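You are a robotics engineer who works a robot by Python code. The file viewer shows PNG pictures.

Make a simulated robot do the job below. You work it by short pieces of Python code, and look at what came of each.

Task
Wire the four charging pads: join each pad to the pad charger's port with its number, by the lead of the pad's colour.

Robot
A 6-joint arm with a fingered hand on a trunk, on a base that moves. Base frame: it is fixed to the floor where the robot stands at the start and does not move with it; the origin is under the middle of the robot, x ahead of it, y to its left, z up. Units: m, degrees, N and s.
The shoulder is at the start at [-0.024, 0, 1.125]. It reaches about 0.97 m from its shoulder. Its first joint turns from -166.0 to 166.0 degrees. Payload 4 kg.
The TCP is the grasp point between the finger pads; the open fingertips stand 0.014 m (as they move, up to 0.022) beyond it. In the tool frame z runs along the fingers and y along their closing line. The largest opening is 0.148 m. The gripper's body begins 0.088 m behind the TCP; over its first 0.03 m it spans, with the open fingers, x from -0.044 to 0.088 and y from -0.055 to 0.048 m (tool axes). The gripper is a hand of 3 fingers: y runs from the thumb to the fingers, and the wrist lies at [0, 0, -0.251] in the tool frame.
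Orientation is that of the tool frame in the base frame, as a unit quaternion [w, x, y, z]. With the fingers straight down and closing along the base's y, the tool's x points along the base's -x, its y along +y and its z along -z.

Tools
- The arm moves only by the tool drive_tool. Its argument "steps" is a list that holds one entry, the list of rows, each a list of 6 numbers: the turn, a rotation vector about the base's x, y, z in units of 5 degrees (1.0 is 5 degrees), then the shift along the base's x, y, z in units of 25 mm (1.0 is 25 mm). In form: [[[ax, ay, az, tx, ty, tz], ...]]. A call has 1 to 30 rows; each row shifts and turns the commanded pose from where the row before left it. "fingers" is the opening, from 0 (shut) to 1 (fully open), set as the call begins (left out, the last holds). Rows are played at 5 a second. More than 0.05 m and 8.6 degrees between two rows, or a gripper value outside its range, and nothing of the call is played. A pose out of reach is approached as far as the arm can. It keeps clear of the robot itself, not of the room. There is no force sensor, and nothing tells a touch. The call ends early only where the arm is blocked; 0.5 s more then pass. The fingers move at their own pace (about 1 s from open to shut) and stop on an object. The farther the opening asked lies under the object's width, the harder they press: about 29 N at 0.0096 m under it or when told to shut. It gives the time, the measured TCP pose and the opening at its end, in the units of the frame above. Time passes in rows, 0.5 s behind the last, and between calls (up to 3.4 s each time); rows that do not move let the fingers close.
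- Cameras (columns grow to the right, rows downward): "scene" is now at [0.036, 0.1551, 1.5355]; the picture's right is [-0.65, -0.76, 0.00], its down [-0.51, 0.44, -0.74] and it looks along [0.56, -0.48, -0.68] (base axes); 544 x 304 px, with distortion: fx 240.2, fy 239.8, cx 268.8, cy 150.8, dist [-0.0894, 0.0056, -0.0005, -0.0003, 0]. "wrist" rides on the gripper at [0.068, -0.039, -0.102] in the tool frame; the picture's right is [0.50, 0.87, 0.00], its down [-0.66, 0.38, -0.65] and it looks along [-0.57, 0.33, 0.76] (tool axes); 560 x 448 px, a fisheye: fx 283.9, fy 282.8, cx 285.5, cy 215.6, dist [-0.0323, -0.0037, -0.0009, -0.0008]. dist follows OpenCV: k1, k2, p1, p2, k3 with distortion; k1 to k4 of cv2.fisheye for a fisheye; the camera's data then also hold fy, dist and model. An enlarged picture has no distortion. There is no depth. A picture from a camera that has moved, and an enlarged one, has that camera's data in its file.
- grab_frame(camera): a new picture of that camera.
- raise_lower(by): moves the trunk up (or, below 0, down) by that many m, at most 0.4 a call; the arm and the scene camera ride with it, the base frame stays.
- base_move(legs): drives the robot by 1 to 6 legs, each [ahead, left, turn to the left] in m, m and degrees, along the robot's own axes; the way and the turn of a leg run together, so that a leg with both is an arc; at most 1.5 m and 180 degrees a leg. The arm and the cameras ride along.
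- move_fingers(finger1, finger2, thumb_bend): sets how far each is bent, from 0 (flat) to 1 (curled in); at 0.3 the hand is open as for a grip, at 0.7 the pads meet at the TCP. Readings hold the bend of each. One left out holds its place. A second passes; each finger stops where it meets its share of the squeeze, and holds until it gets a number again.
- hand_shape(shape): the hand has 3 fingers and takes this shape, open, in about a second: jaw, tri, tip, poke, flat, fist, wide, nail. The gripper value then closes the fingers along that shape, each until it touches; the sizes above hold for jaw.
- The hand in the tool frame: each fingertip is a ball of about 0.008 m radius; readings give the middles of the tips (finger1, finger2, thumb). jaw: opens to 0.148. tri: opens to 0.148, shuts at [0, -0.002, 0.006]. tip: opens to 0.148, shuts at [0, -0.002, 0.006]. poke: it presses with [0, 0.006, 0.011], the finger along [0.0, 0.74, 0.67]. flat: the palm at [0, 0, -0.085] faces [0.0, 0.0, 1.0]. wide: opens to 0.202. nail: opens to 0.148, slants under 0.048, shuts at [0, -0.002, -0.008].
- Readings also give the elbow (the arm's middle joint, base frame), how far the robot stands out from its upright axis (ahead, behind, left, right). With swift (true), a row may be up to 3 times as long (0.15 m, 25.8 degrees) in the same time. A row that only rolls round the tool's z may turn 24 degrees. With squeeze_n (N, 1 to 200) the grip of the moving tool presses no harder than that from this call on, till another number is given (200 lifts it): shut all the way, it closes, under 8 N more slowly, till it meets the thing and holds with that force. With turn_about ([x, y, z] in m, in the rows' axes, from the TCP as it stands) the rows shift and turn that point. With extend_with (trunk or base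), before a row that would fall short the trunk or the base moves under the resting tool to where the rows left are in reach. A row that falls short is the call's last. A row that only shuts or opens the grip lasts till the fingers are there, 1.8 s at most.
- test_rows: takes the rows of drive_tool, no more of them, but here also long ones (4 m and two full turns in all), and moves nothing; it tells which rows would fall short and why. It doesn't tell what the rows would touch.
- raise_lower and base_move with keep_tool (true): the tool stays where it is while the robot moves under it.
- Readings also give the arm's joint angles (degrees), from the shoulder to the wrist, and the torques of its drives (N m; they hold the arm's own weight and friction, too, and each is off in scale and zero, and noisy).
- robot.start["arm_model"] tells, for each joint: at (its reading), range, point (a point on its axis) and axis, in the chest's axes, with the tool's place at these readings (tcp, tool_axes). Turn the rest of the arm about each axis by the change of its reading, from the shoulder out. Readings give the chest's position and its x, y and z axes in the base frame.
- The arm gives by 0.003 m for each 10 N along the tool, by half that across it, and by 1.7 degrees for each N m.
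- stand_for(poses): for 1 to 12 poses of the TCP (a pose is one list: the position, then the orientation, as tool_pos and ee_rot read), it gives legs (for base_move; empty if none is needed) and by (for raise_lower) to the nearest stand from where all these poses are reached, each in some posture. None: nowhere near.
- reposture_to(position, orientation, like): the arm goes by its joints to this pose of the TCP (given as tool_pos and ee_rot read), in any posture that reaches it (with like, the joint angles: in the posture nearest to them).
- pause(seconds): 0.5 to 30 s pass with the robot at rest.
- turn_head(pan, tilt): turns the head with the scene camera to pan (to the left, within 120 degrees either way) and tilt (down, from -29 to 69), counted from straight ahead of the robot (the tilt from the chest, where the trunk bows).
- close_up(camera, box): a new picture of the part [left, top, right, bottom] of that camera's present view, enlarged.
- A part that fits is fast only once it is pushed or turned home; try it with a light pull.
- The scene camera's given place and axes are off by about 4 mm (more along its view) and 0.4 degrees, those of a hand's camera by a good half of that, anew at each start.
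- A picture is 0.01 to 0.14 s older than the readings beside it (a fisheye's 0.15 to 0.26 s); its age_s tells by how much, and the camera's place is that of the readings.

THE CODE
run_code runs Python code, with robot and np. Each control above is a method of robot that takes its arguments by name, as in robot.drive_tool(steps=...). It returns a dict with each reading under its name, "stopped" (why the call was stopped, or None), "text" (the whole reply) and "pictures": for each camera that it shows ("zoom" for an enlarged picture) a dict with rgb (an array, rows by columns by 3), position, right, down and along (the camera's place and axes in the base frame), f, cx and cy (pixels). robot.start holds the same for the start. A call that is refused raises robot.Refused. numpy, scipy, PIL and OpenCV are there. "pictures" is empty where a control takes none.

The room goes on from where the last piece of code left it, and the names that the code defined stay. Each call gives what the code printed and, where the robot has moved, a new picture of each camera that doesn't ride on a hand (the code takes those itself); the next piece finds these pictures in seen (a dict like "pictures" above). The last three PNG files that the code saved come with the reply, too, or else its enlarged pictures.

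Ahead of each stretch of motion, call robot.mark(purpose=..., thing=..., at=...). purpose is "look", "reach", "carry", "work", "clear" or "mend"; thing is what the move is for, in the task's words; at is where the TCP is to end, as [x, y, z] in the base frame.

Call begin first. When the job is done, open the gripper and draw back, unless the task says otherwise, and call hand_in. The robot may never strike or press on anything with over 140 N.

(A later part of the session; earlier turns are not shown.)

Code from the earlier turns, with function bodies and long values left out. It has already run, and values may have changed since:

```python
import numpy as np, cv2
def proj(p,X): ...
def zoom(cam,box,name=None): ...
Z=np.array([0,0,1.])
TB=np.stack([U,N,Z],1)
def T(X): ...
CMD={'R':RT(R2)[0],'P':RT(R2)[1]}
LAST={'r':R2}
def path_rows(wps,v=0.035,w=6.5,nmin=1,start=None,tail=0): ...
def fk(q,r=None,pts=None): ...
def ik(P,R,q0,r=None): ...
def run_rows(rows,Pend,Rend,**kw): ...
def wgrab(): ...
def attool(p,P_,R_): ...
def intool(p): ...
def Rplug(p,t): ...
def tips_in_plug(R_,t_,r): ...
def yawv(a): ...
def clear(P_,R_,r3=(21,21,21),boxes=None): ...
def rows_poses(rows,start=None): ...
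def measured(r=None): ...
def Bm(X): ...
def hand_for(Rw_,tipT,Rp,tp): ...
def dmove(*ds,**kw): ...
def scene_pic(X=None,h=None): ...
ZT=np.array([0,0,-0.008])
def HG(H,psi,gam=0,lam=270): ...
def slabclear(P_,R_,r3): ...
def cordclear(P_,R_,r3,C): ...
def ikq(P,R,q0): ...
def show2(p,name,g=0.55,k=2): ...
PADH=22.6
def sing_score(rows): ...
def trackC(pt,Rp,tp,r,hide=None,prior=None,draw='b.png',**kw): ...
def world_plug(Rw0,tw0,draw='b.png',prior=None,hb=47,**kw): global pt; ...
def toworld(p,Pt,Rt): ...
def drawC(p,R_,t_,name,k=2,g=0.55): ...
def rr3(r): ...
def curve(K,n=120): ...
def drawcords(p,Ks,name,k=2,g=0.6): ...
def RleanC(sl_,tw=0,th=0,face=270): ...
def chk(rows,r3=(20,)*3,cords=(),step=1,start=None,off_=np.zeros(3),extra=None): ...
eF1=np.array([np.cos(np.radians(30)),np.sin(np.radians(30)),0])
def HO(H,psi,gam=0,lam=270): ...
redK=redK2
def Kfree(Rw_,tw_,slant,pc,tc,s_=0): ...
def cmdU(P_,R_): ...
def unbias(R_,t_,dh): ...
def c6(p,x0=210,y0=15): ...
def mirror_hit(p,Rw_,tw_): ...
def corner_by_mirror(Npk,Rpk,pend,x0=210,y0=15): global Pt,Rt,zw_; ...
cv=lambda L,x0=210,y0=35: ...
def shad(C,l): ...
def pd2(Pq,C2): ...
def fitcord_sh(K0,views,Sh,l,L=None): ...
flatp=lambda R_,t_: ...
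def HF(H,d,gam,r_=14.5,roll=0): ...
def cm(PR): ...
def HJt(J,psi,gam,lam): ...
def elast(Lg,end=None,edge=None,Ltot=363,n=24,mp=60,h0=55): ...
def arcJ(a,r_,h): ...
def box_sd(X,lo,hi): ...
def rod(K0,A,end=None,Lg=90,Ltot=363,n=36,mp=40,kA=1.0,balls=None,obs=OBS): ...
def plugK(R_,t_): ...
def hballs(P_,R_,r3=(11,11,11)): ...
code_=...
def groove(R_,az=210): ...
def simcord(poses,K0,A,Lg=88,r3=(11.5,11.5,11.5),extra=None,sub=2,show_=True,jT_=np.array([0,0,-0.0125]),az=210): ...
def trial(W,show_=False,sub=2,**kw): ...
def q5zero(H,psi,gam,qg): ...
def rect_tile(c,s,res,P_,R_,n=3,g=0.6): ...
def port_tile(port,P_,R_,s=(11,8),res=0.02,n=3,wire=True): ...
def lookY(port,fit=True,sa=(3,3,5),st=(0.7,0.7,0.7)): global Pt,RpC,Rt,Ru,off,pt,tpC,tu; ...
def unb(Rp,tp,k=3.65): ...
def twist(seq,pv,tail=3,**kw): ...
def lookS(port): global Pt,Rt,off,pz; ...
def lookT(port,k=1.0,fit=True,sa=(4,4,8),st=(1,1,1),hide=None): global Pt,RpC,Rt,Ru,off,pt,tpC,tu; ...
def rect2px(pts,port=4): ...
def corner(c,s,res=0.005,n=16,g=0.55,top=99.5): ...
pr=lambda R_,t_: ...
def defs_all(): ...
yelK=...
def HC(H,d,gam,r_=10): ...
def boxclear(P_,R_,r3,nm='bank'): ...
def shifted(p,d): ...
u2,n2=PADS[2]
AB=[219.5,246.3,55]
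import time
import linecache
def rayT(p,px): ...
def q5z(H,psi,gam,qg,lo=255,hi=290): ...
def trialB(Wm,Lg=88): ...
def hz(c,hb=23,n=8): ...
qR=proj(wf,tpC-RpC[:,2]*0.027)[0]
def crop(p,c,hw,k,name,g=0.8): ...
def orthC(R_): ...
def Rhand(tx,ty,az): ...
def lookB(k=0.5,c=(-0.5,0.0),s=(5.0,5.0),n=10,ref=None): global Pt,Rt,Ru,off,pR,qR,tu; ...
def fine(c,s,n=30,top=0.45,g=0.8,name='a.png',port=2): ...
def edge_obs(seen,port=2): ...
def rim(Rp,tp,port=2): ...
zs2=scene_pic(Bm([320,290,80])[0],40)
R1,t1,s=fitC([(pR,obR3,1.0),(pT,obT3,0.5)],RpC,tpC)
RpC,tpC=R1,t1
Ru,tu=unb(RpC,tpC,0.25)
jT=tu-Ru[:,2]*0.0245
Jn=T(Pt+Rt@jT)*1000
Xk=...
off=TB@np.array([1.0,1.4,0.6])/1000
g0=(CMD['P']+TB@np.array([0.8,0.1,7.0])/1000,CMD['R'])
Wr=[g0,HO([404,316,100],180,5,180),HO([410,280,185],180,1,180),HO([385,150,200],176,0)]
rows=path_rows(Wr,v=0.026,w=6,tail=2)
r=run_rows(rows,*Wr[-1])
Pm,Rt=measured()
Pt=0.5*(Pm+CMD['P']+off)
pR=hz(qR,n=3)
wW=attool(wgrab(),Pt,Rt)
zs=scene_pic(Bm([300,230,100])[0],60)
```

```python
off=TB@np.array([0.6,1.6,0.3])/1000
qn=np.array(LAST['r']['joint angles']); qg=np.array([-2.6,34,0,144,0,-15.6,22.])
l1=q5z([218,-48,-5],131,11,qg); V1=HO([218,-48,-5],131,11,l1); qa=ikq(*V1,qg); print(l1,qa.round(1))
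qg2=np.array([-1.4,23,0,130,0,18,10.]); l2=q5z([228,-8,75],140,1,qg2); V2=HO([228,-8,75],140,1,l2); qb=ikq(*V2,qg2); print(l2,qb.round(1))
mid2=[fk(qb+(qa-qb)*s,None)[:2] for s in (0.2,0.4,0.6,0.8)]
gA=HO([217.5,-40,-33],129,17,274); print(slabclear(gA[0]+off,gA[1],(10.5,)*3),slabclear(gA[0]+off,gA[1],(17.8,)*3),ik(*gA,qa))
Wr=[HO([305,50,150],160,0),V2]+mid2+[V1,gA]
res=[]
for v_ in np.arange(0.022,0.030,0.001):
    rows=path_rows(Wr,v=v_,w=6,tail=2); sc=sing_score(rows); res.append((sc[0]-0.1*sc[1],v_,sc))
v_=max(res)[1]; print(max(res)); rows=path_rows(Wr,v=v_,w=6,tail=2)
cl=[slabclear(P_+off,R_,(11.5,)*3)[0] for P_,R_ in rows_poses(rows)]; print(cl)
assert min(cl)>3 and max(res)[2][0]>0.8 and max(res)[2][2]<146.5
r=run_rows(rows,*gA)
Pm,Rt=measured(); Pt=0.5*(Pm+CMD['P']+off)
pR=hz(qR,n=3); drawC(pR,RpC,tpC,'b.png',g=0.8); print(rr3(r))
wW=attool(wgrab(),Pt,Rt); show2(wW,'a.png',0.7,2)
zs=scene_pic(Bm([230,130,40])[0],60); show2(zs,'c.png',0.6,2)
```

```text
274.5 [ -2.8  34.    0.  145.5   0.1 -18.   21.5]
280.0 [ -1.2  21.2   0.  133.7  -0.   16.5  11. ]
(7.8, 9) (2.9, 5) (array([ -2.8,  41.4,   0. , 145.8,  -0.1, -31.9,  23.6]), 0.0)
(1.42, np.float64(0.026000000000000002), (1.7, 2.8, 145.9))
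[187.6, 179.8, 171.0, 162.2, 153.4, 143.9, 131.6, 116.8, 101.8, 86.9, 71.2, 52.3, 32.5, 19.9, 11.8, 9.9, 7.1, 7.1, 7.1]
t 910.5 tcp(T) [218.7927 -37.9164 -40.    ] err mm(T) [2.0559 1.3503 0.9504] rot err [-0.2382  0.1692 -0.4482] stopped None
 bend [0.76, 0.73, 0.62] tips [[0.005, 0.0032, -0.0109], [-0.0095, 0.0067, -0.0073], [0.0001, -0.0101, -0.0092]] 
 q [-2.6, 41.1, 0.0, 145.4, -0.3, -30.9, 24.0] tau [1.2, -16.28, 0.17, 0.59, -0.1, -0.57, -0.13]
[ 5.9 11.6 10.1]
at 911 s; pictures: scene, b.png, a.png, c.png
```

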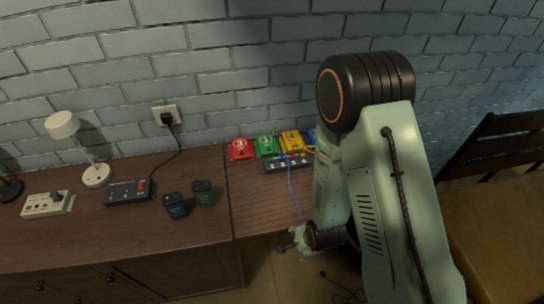

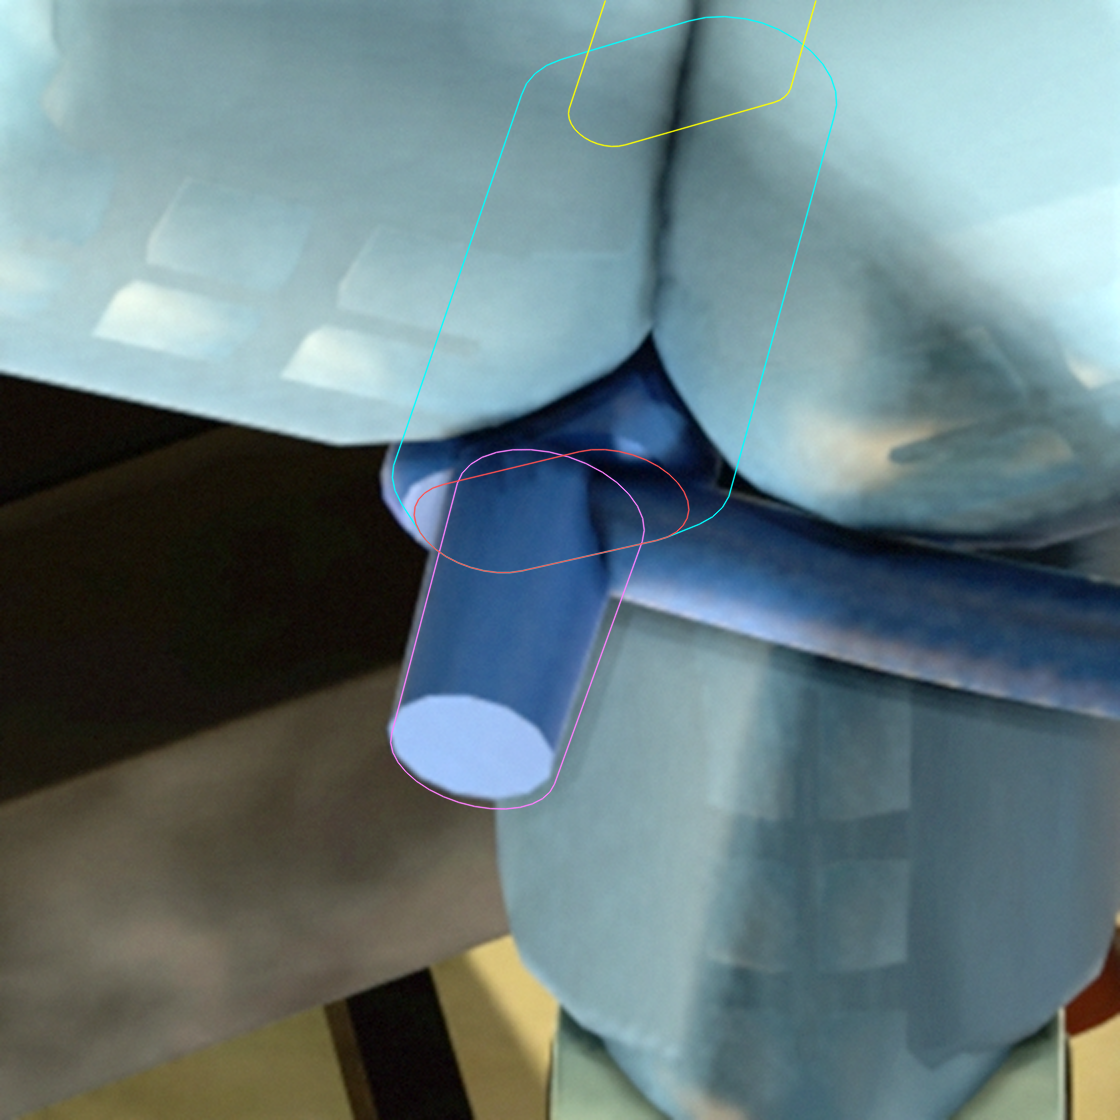

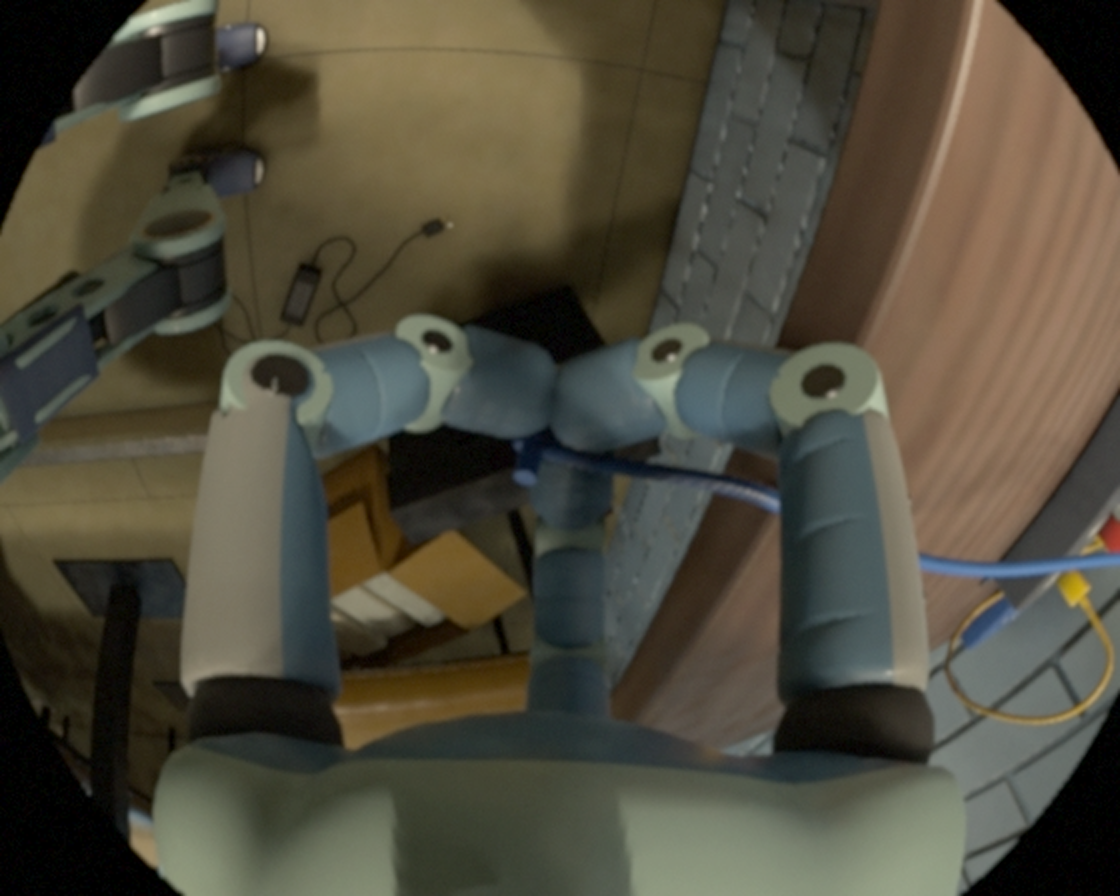

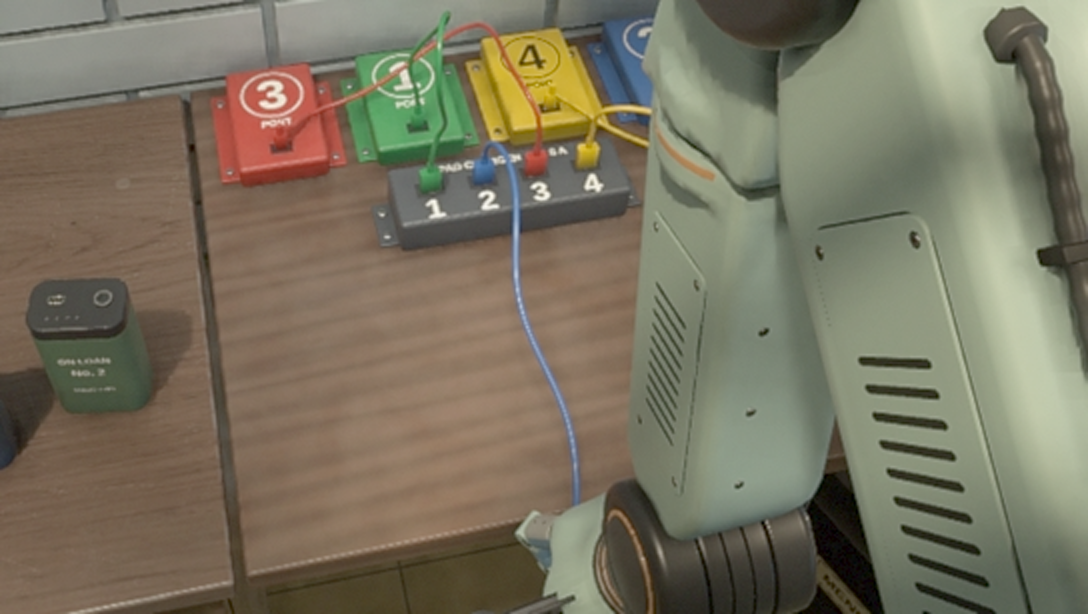

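```python
gB=HO([220.5,-40.5,-35],158,13,268); rowsB=[[0.]*6]*3+path_rows([gB],v=0.006,w=6,tail=4)
print([slabclear(P_+off,R_,(18.7,)*3)[0] for P_,R_ in rows_poses(rowsB)])
r=run_rows(rowsB,*gB,fingers=0.14,squeeze_n=200); TAU0=r['joint torques']
Pm,Rt=measured(); Pt=0.5*(Pm+CMD['P']+off)
q=proj(intool(wgrab()),np.array([0,0,-0.004]))[0]; pt=intool(zoom('wrist',[q[0]-46,q[1]-46,q[0]+46,q[1]+46])); show2(pt,'c.png',0.5,2)
Rw_,tw_=world_plug(Rplug(-Z,yawv(222)),Bm([222,-39,-60])[0],draw='b.png',sa=(3,3,18),st=(2.5,2.5,2.5),n=6000)
print(((Pt+Rt@ZT-tw_)@Rw_*1000).round(1))
```

```text
[2.2, 2.2, 2.2, 3.1, 5.0, 7.3, 9.2, 9.8, 6.6, 5.3, 5.3, 5.3, 5.3, 5.3]
t 914.1 tcp(T) [220.9764 -37.8762 -42.    ] err mm(T) [1.0136 2.4252 1.095 ] rot err [-0.101  -0.2109 -0.4976] stopped None
 bend [0.7, 0.7, 0.57] tips [[0.0158, 0.0085, -0.0081], [-0.0158, 0.0093, -0.008], [-0.0005, -0.0195, -0.0083]] 
 q [-3.5, 40.4, 0.0, 143.1, 4.7, -23.9, -8.8] tau [1.14, -16.17, 0.07, 0.04, 0.04, -0.47, -0.06]
   tool tip [-5.17 -3.88 17.41] axis tilt x 2.25 y -12.80 normal az -19.4 181 228
   tool tip [-5.17 -3.88 17.42] axis tilt x 2.26 y -12.80 normal az -19.4 181 228
   tool tip [-5.16 -3.88 17.41] axis tilt x 2.25 y -12.80 normal az -19.4 181 228
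tip [226.64 -37.51 -60.  ] axis [ 0.004 -0.002 -1.   ] (yaw -26.4) top [-0.887 -0.462 -0.002]
[ -0.4   6.4 -25.4]
at 914 s; pictures: scene, c.png, b.png
```

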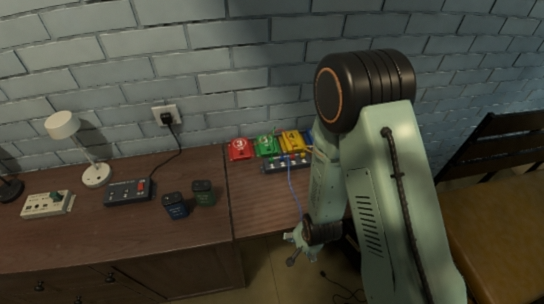

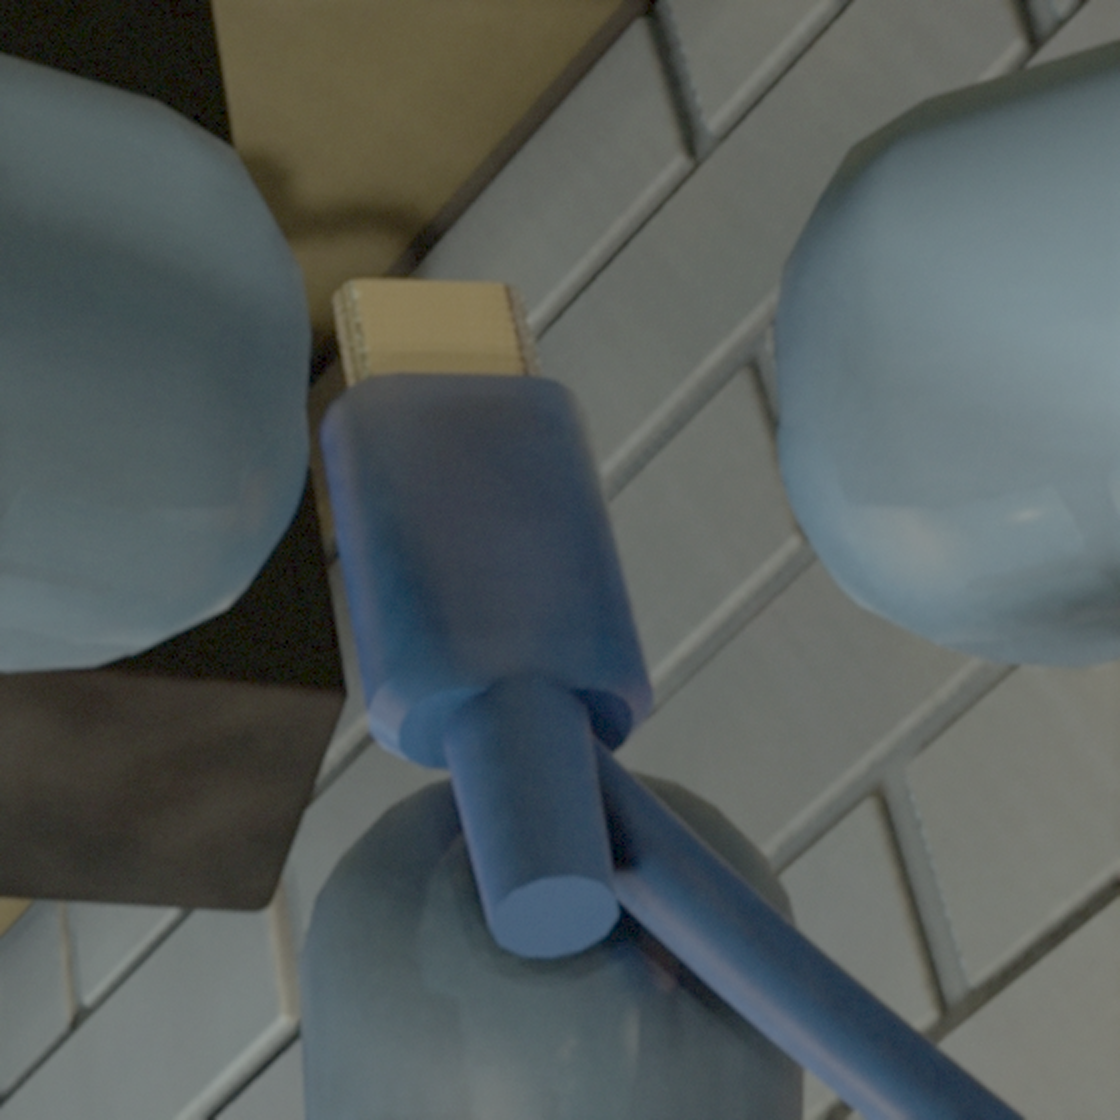

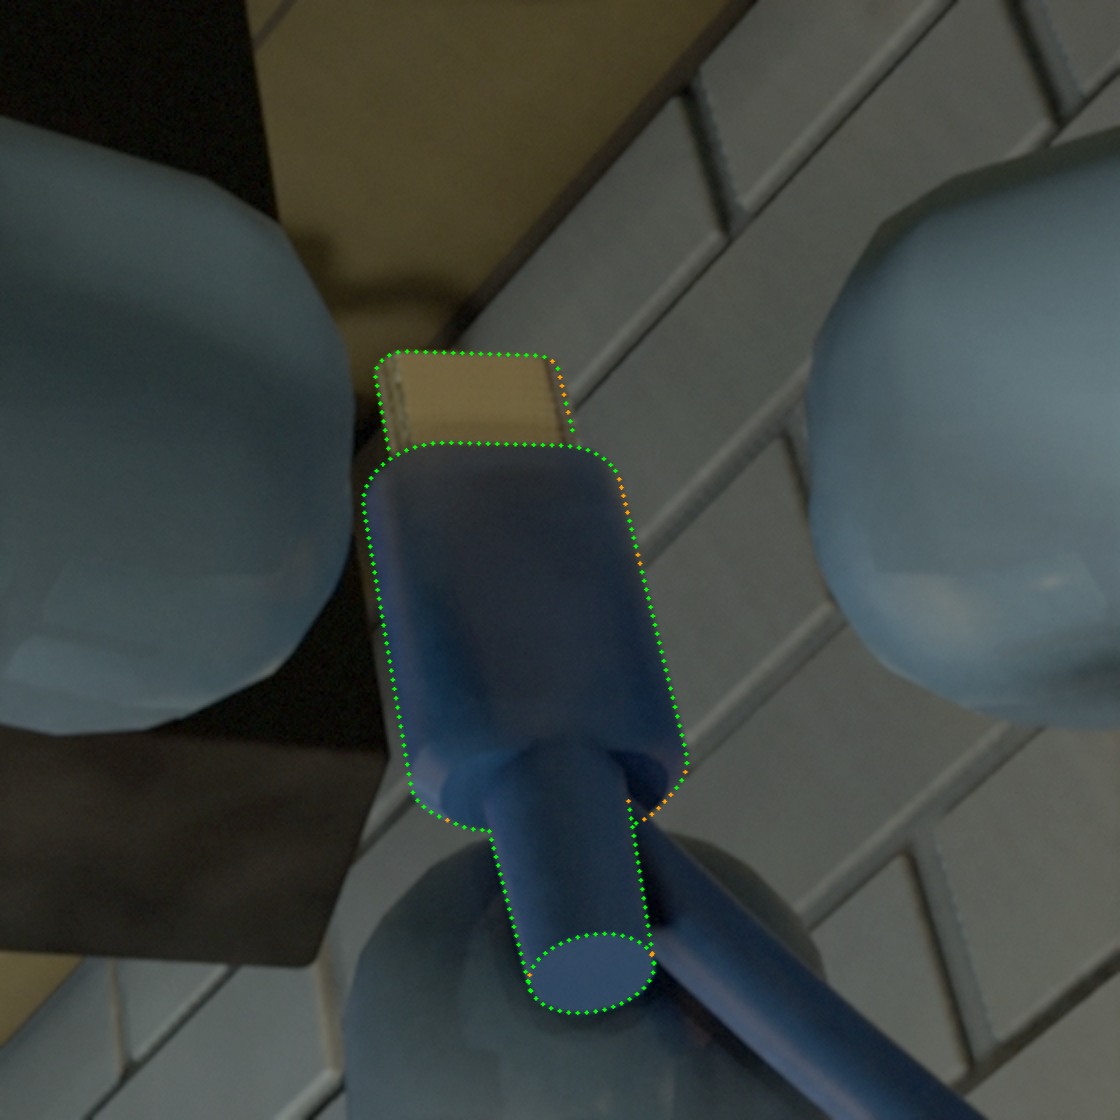

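```python
camW=toworld(pt,Pt,Rt)['position']; d_=camW-(tw_-Rw_[:,2]*0.018); d_/=np.linalg.norm(d_); twT=tw_+d_*0.0013
Hc=T(twT+Rw_@np.array([0,0.0012,-0.0213]))*1000; print(Hc)
qn=np.array(r['joint angles'])
for gam in (5,6,7,8,9):
    g=HG(Hc,148.5,gam,270); print(gam,slabclear(*g,(18.5,)*3),slabclear(*g,(15.3,)*3),ik(g[0]-off,g[1],qn)[0][3:])
gam=[a for a in (6,7,8,9,10,11) if slabclear(*HG(Hc,148.5,a,270),(18.5,)*3)[0]>=2.2][0]; print(gam)
g=HO(Hc,148.5,gam,270)
rows=path_rows([g],v=0.003,w=4,tail=3); print(sing_score(rows),[slabclear(P_+off,R_,(18.5,)*3)[0] for P_,R_ in rows_poses(rows)])
r=run_rows(rows,*g)
Pm,Rt=measured(); Pt=0.5*(Pm+CMD['P']+off)
Rw_,tw_=world_plug(Rw_,tw_,draw='b.png',sa=(2,2,5),st=(1.2,1.2,1.2))
print(((Pt+Rt@ZT-tw_)@Rw_*1000).round(1))
```

```text
[224.8148 -38.7026 -37.8249]
5 (-0.0, 12) (1.6, 12) [138.    2.3 -10.4   1. ]
6 (0.7, 12) (2.3, 12) [138.7   2.1 -12.1   1.2]
7 (1.5, 12) (3.1, 12) [139.4   2.  -13.9   1.3]
8 (2.3, 12) (3.9, 12) [140.    1.9 -15.7   1.4]
9 (3.1, 12) (4.7, 12) [140.6   1.9 -17.5   1.5]
8
(15.67, 0.0, 143.5) [5.1, 4.7, 4.5, 3.9, 2.3, 2.3, 2.3, 2.3]
t 915.8 tcp(T) [224.7407 -37.8756 -44.2   ] err mm(T) [0.5259 1.3136 1.847 ] rot err [-0.1159 -0.223  -0.1867] stopped None
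 bend [0.7, 0.7, 0.57] tips [[0.0158, 0.0085, -0.0081], [-0.0158, 0.0093, -0.008], [-0.0005, -0.0195, -0.0083]] 
 q [-2.1, 40.0, 0.0, 139.7, 2.6, -15.1, 1.1] tau [1.48, -15.91, 0.21, 0.04, -0.05, -0.41, -0.07]
   tool tip [-1.42 -2.3  12.89] axis tilt x -0.68 y -7.50 normal az -30.0 156 222
   tool tip [-1.42 -2.3  12.88] axis tilt x -0.69 y -7.50 normal az -29.9 155 222
   tool tip [-1.42 -2.3  12.88] axis tilt x -0.69 y -7.50 normal az -30.0 155 222
tip [226.19 -38.28 -58.06] axis [ 0.012  0.006 -1.   ] (yaw 27.4) top [-0.879 -0.476 -0.014]
[ -0.2   1.2 -21. ]
at 916 s; pictures: scene, b.png
```

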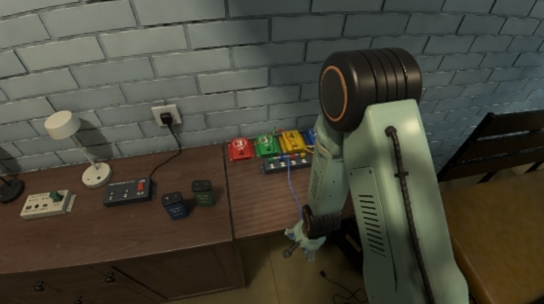

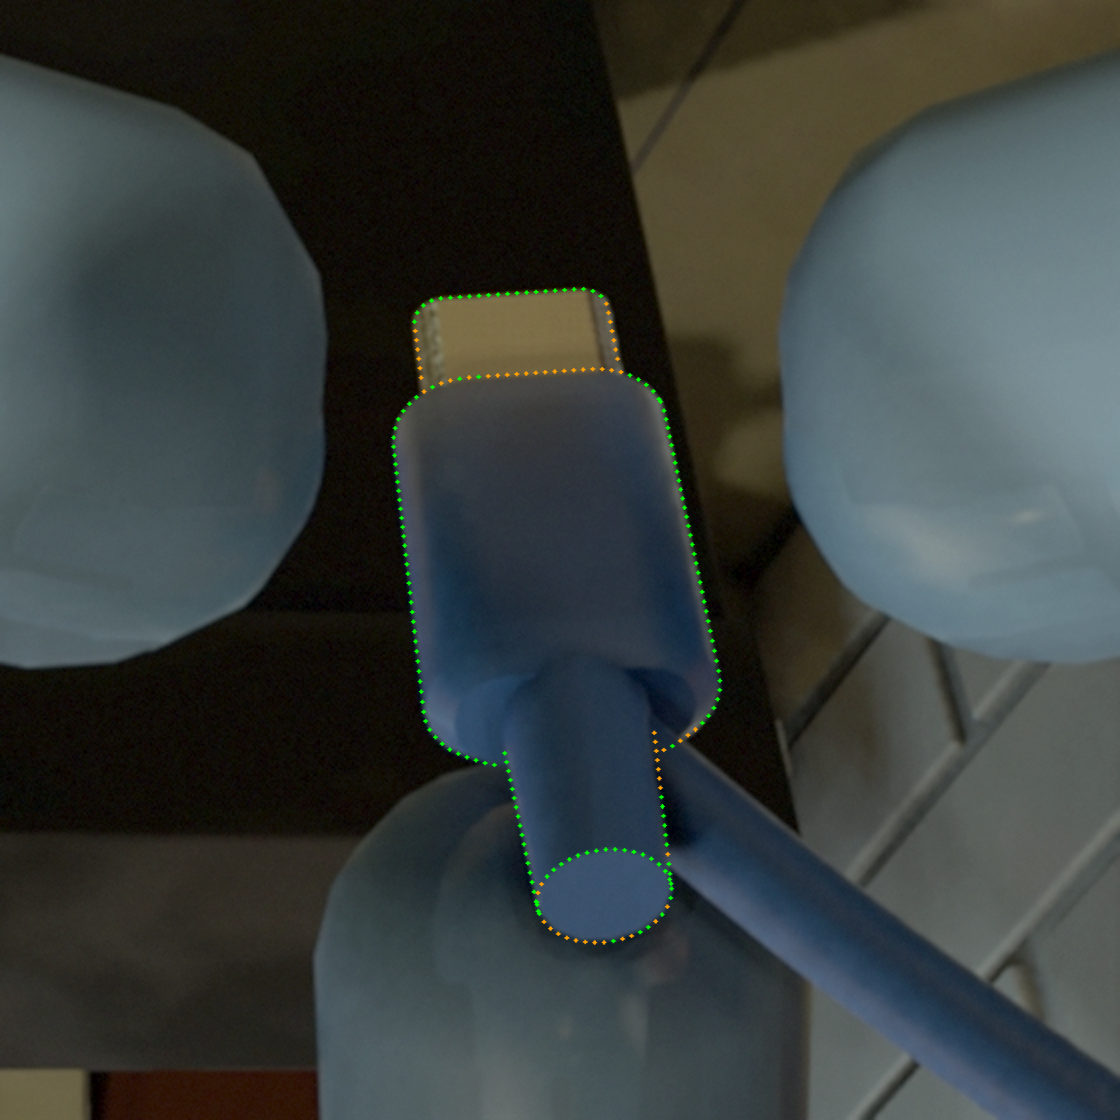

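```python
r=dmove([0.1,-0.15,1.1],tail=3,fingers=0.10)
Pm,Rt=measured(); Pt=0.5*(Pm+CMD['P']+off)
Rw_,tw_=world_plug(Rw_,tw_,draw='b.png',sa=(2,2,4),st=(0.8,0.8,0.8))
print(((Pt+Rt@ZT-tw_)@Rw_*1000).round(1))
```

```text
t 917.1 tcp(T) [223.9014 -38.5505 -44.9   ] err mm(T) [-0.4135  0.7887  0.047 ] rot err [-0.1159 -0.223  -0.1867] stopped None
 bend [0.71, 0.71, 0.59] tips [[0.0137, 0.0068, -0.007], [-0.0138, 0.0084, -0.0068], [0.0001, -0.0156, -0.0068]] 
 q [-2.1, 39.8, 0.0, 139.7, 2.6, -15.0, 1.1] tau [1.32, -16.11, 0.33, -0.03, -0.04, -0.34, -0.08]
   tool tip [-1.94 -2.39 14.65] axis tilt x -0.42 y -6.39 normal az -22.8 136 196
   tool tip [-1.94 -2.39 14.66] axis tilt x -0.42 y -6.39 normal az -22.9 136 196
   tool tip [-1.94 -2.39 14.66] axis tilt x -0.42 y -6.39 normal az -22.9 136 197
tip [226.34 -38.56 -59.61] axis [ 0.008  0.026 -1.   ] (yaw 72.1) top [-0.932 -0.362 -0.017]
[ -0.6   1.7 -22.8]
at 917 s; pictures: scene, b.png
```

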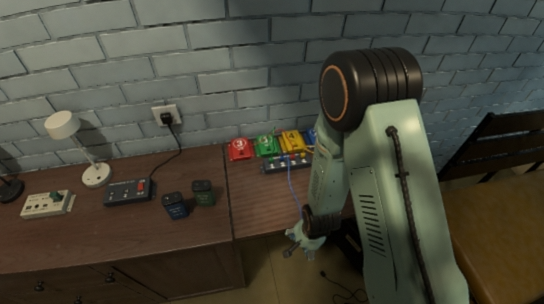

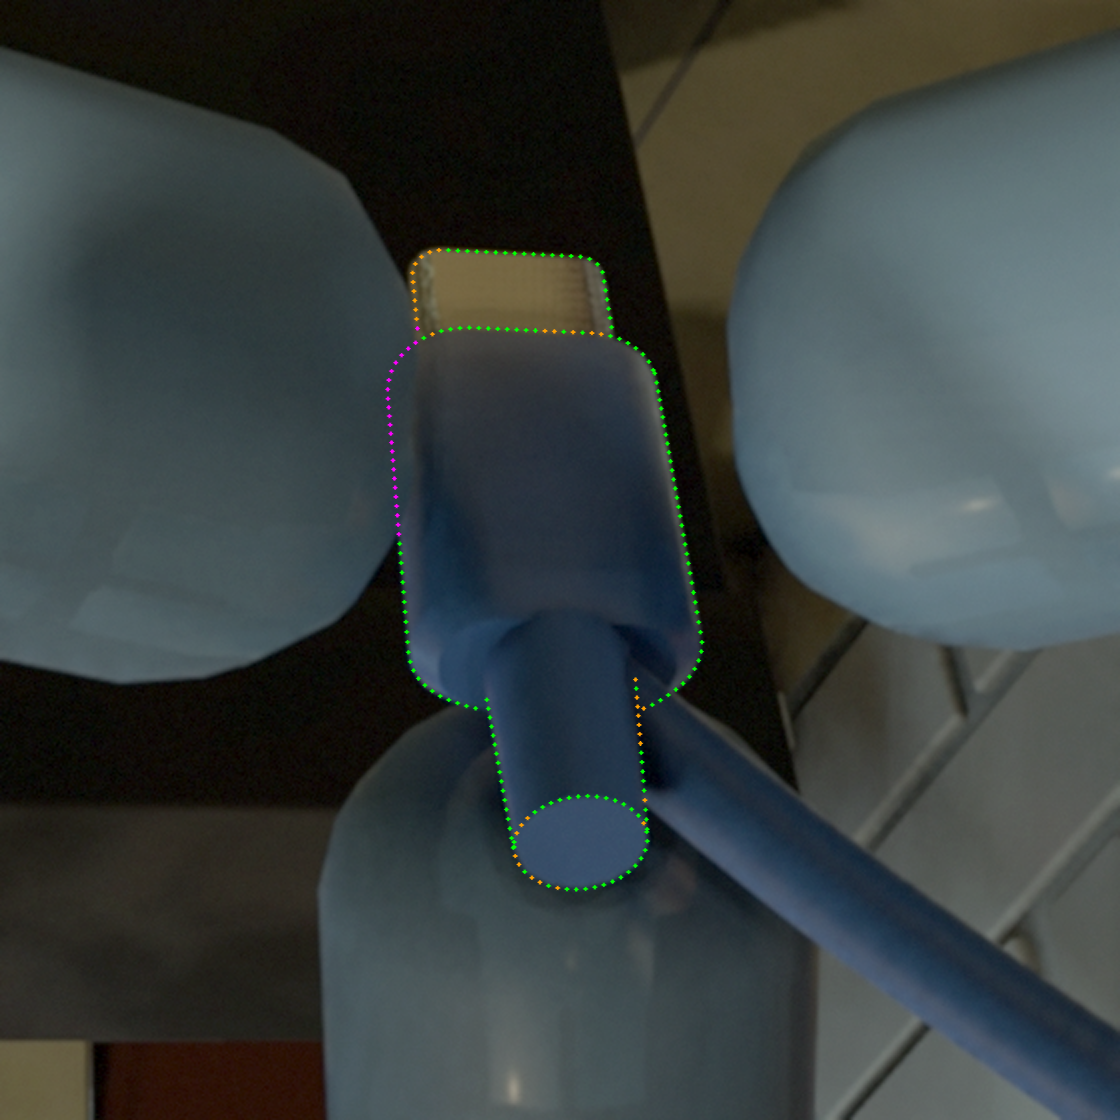

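```python
r=dmove([0,0,-0.4],tail=3,fingers=0.02,squeeze_n=6)
Rp_,tp_=Rhand(0,-3,-30),np.array([-1.9,0.0,13.3])/1000
q=proj(intool(wgrab()),np.array([0,0,-0.004]))[0]; pt=intool(zoom('wrist',[q[0]-46,q[1]-46,q[0]+46,q[1]+46]))
L=trackC(pt,Rp_,tp_,r,None,None,'b.png',sa=(8,8,18),st=(1.5,1.5,1.5),n=5000,keep=8); print(tips_in_plug(L[0][0],L[0][1],r).round(1).tolist(),rr3(r),r['width'])
show2(pt,'a.png',0.5,2)
```

```text
t 918.8 tcp(T) [223.9014 -38.5505 -44.9   ] err mm(T) [-0.4135  0.7887  0.447 ] rot err [-0.1159 -0.223  -0.1867] stopped None
 bend [0.73, 0.73, 0.62] tips [[0.0084, 0.0049, -0.0082], [-0.0096, 0.0054, -0.0087], [0.0003, -0.0104, -0.0094]] 
 q [-2.1, 39.8, 0.0, 139.7, 2.6, -15.0, 1.1] tau [0.75, -16.32, 0.31, -0.48, -0.06, -0.37, -0.04]
   tool tip [-2.6  -1.32 15.28] axis tilt x -0.53 y -8.91 normal az -12.6 94 128
   tool tip [-2.6  -1.32 15.28] axis tilt x -0.53 y -8.90 normal az -12.6 94 128
   tool tip [-2.62 -1.32 15.3 ] axis tilt x -0.53 y -8.93 normal az -12.7 94 128
[[-4.8, 10.0, -24.3], [-1.3, -7.7, -24.7], [11.9, 5.4, -23.0]] [ 9.7 11.  10.4] 0.0066
at 919 s; pictures: scene, b.png, a.png
```

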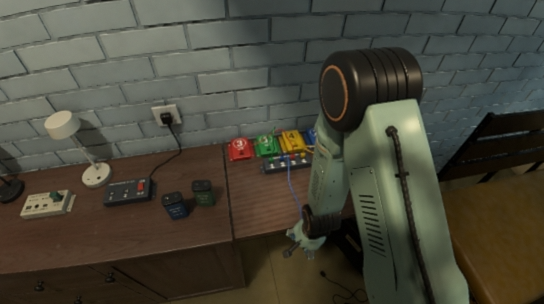

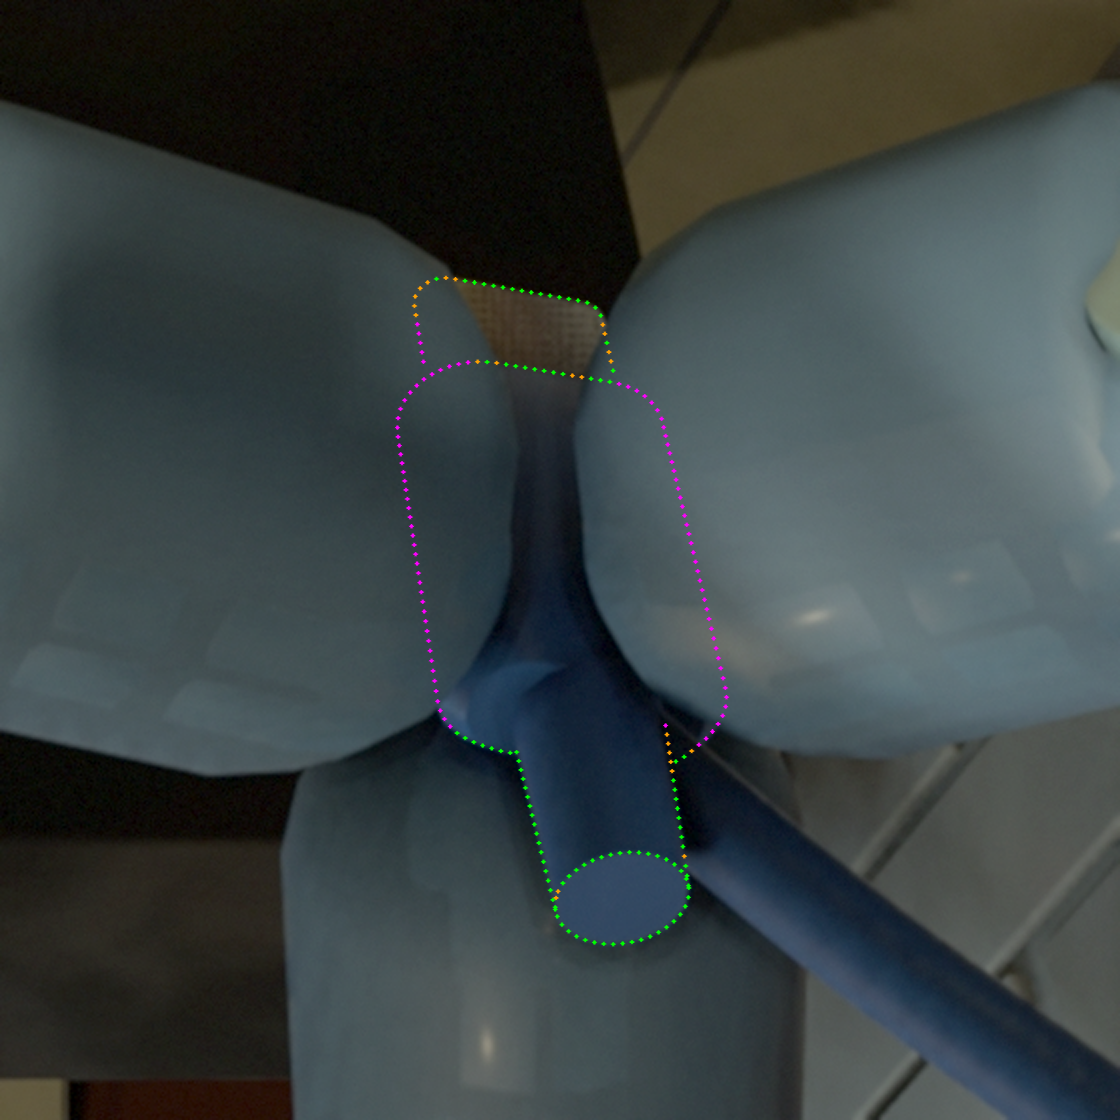

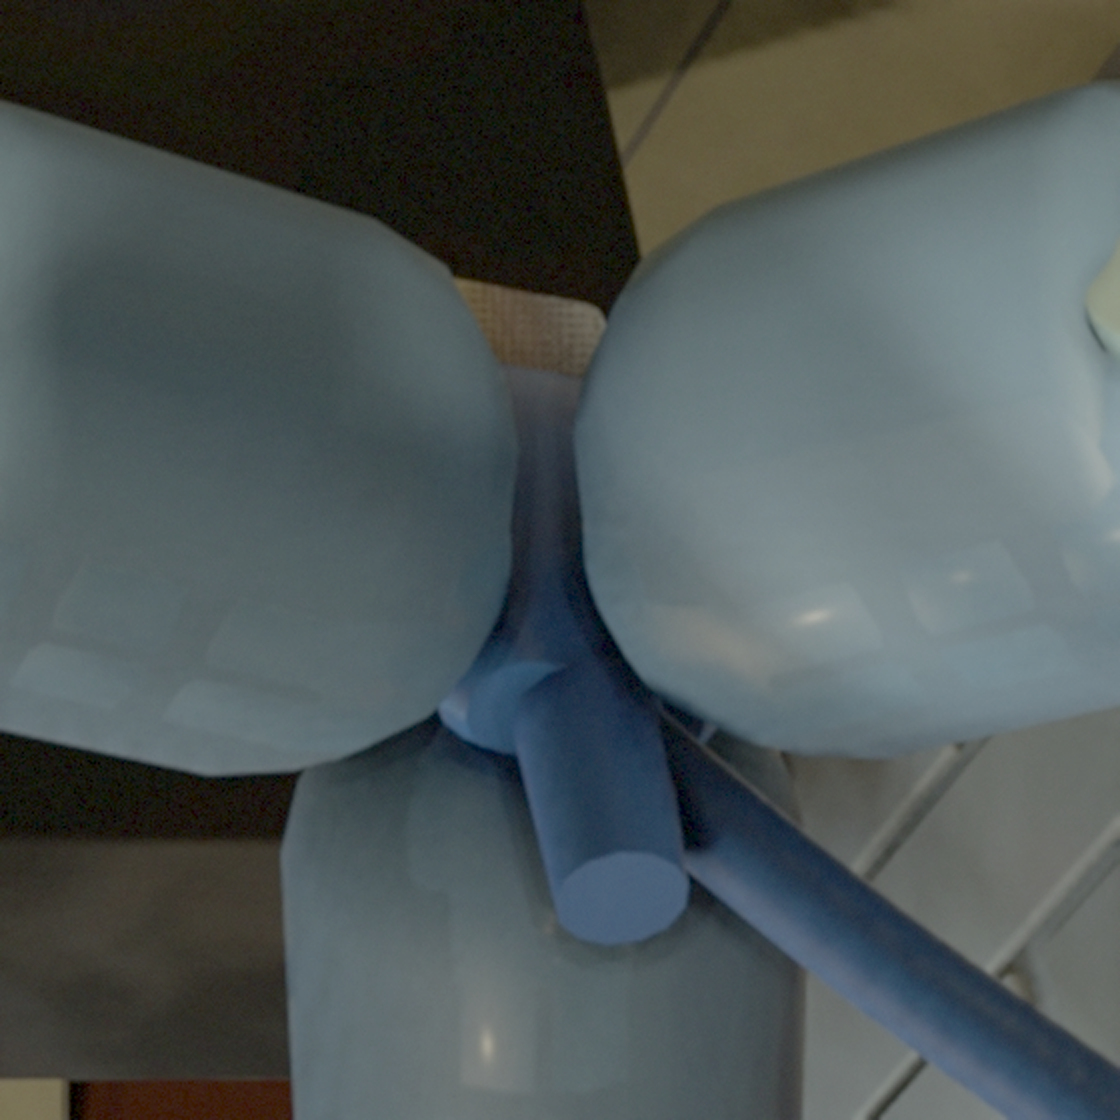

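```python
RpC,tpC=orthC(L[0][0]),L[0][1]
r=dmove([0,-0.8,1.0],[0,-1.0,2.0],tail=4,fingers=0.02,squeeze_n=10)
q=proj(intool(wgrab()),np.array([0,0,-0.004]))[0]; pt=intool(zoom('wrist',[q[0]-46,q[1]-46,q[0]+46,q[1]+46]))
L=trackC(pt,RpC,tpC,r,None,None,'b.png',sa=(4,4,8),st=(1,1,1),n=3000,keep=6); print(tips_in_plug(L[0][0],L[0][1],r).round(1).tolist(),rr3(r),r['width'])
```

```text
t 920.0 tcp(T) [225.3413 -39.156  -43.3   ] err mm(T) [ 1.0265  1.9833 -0.953 ] rot err [-0.1159 -0.223  -0.1867] stopped None
 bend [0.73, 0.73, 0.62] tips [[0.0084, 0.0049, -0.0082], [-0.0102, 0.0051, -0.0078], [-0.0008, -0.0098, -0.009]] 
 q [-2.1, 39.3, 0.0, 140.1, 2.6, -14.9, 1.1] tau [1.51, -16.16, 0.59, -0.06, -0.05, -0.39, -0.07]
   tool tip [-2.52 -1.25 15.63] axis tilt x -0.69 y -8.85 normal az -12.5 90 130
   tool tip [-2.55 -1.26 15.67] axis tilt x -0.69 y -8.91 normal az -12.4 91 131
   tool tip [-2.53 -1.25 15.65] axis tilt x -0.69 y -8.86 normal az -12.4 90 130
[[-4.7, 9.8, -24.6], [-0.9, -8.4, -24.0], [11.6, 4.1, -23.0]] [ 9.7 11.4  9.8] 0.0062
at 920 s; pictures: scene, b.png
```

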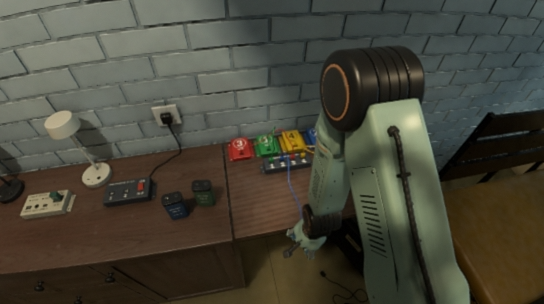

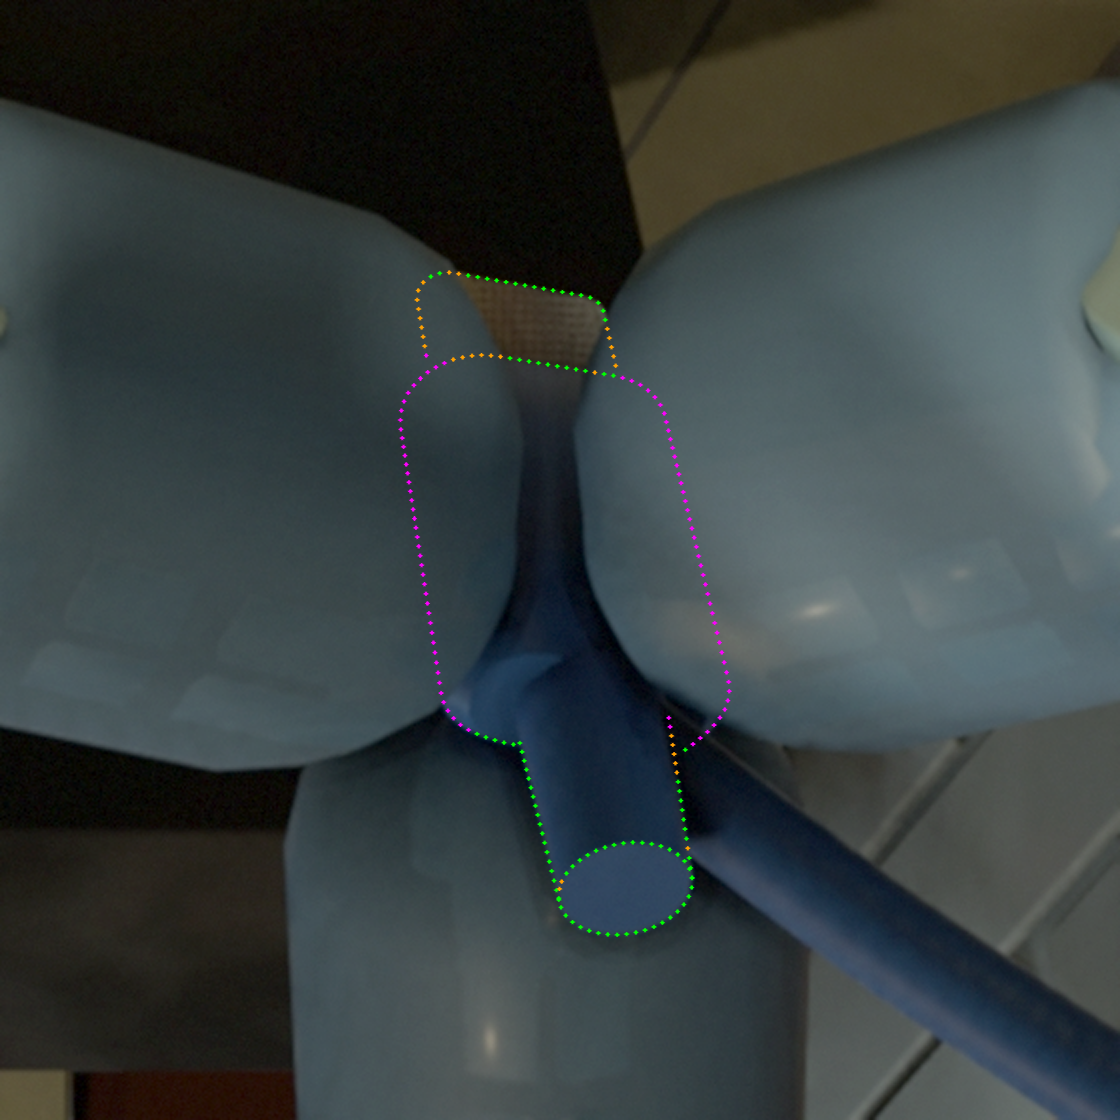

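```python
RpC,tpC=orthC(L[0][0]),L[0][1]; Ru,tu=unb(RpC,tpC,3.0)
g6=hand_for(RleanC(0,0,0,face=270),np.array([u2,n2,PADH+4.5]),Ru,tu); print(T(g6[0]+g6[1]@ZT)*1000,(g6[1]@eF1)@TB,g6[1][:,2]@TB)
print(ik(*g6,np.r_[18,68,0,38,0,68,-80]),clear(*g6,(11,)*3),cordclear(*g6,(11,)*3,curve(yelK)))
qn=np.array(LAST['r']['joint angles'])
l1=q5z([225,-45,-10],149,7.5,qn); W1=HO([225,-45,-10],149,7.5,l1); qa=ikq(*W1,qn); print(l1,qa.round(1))
qg2=np.array([-1.4,23,0,130,0,18,0.]); l2=q5z([231,-5,75],152,1,qg2); W2=HO([231,-5,75],152,1,l2); qb=ikq(*W2,qg2); print(l2,qb.round(1))
mid=[fk(qa+(qb-qa)*s,None)[:2] for s in (0.2,0.4,0.6,0.8)]
Wa=[W1]+mid+[W2,HO([305,50,150],170,0),HO([385,150,200],195,0),HO([410,270,185],215,2,0),HO([409,305,140],222,5,0)]
res=[]
for v_ in np.arange(0.027,0.034,0.001):
    rows=path_rows(Wa,v=v_,w=7,tail=3); sc=sing_score(rows); res.append((sc[0]-0.1*sc[1],v_,sc))
v_=max(res)[1]; print(max(res)); rows=path_rows(Wa,v=v_,w=7,tail=3); print(len(rows))
cl=[slabclear(P_+off,R_,(11.5,)*3)[0] for P_,R_ in rows_poses(rows)[:5]]; print(cl); assert min(cl)>3 and max(res)[2][0]>0.8 and len(rows)<=30
print(min(cordclear(P_+off,R_,(11,)*3,curve(yelK))[0] for P_,R_ in rows_poses(rows)))
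robot.mark(purpose='carry',thing="small plug of the blue lead to pad 2's port",at=[float(x) for x in g6[0]])
r=run_rows(rows,*Wa[-1])
Pm,Rt=measured(); Pt=0.5*(Pm+CMD['P']+off)
q=proj(intool(wgrab()),np.array([0,0,-0.004]))[0]; pt=intool(zoom('wrist',[q[0]-46,q[1]-46,q[0]+46,q[1]+46]))
L=trackC(pt,RpC,tpC,r,None,None,'b.png',sa=(5,5,10),st=(1.5,1.5,1.5),n=4000,keep=8); print(tips_in_plug(L[0][0],L[0][1],r).round(1).tolist(),rr3(r))
wW=attool(wgrab(),Pt,Rt); show2(wW,'a.png',0.7,2)
zs=scene_pic(Bm([310,280,100])[0],50); show2(zs,'c.png',0.6,2)
```

```text
[404.2382 317.854   48.3491] [-0.6702 -0.737   0.0874] [-0.1529  0.0218 -0.988 ]
(array([ 16.8,  70. ,   0. ,  32.9,  11.6,  71.6, -98.1]), 0.0) {'table': 38.1} (46.2, 12)
273.0 [ -1.7  34.6   0.  142.5   0.2 -12.1   2.3]
276.0 [ -0.7  21.4   0.  133.1  -0.   16.8  -1.5]
(2.1500000000000004, np.float64(0.031000000000000003), (2.2, 0.5, 141.5))
23
[16.2, 13.6, 24.8, 47.1, 71.2]
76.0
t 924.7 tcp(T) [409.4743 304.2861 132.9   ] err mm(T) [1.7715 0.8861 1.1696] rot err [ 0.0284 -0.1856 -0.3114] stopped None
 bend [0.73, 0.73, 0.63] tips [[0.0095, 0.0052, -0.0072], [-0.0102, 0.0051, -0.0078], [-0.0002, -0.0098, -0.0072]] 
 q [16.3, 58.9, 0.0, 40.1, 7.0, 75.1, -90.1] tau [2.44, -27.17, 0.23, -6.99, 0.03, -0.27, -0.06]
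   tool tip [-2.99 -0.9  16.9 ] axis tilt x -1.10 y -9.57 normal az -7.4 87 129
   tool tip [-2.98 -0.9  16.88] axis tilt x -1.11 y -9.55 normal az -7.4 87 128
   tool tip [-2.98 -0.9  16.88] axis tilt x -1.11 y -9.56 normal az -7.4 87 129
[[-3.5, 11.7, -25.0], [-0.8, -7.9, -25.2], [12.4, 4.0, -22.3]] [10.8 11.4  9.8]
at 925 s; pictures: scene, b.png, a.png, c.png
```

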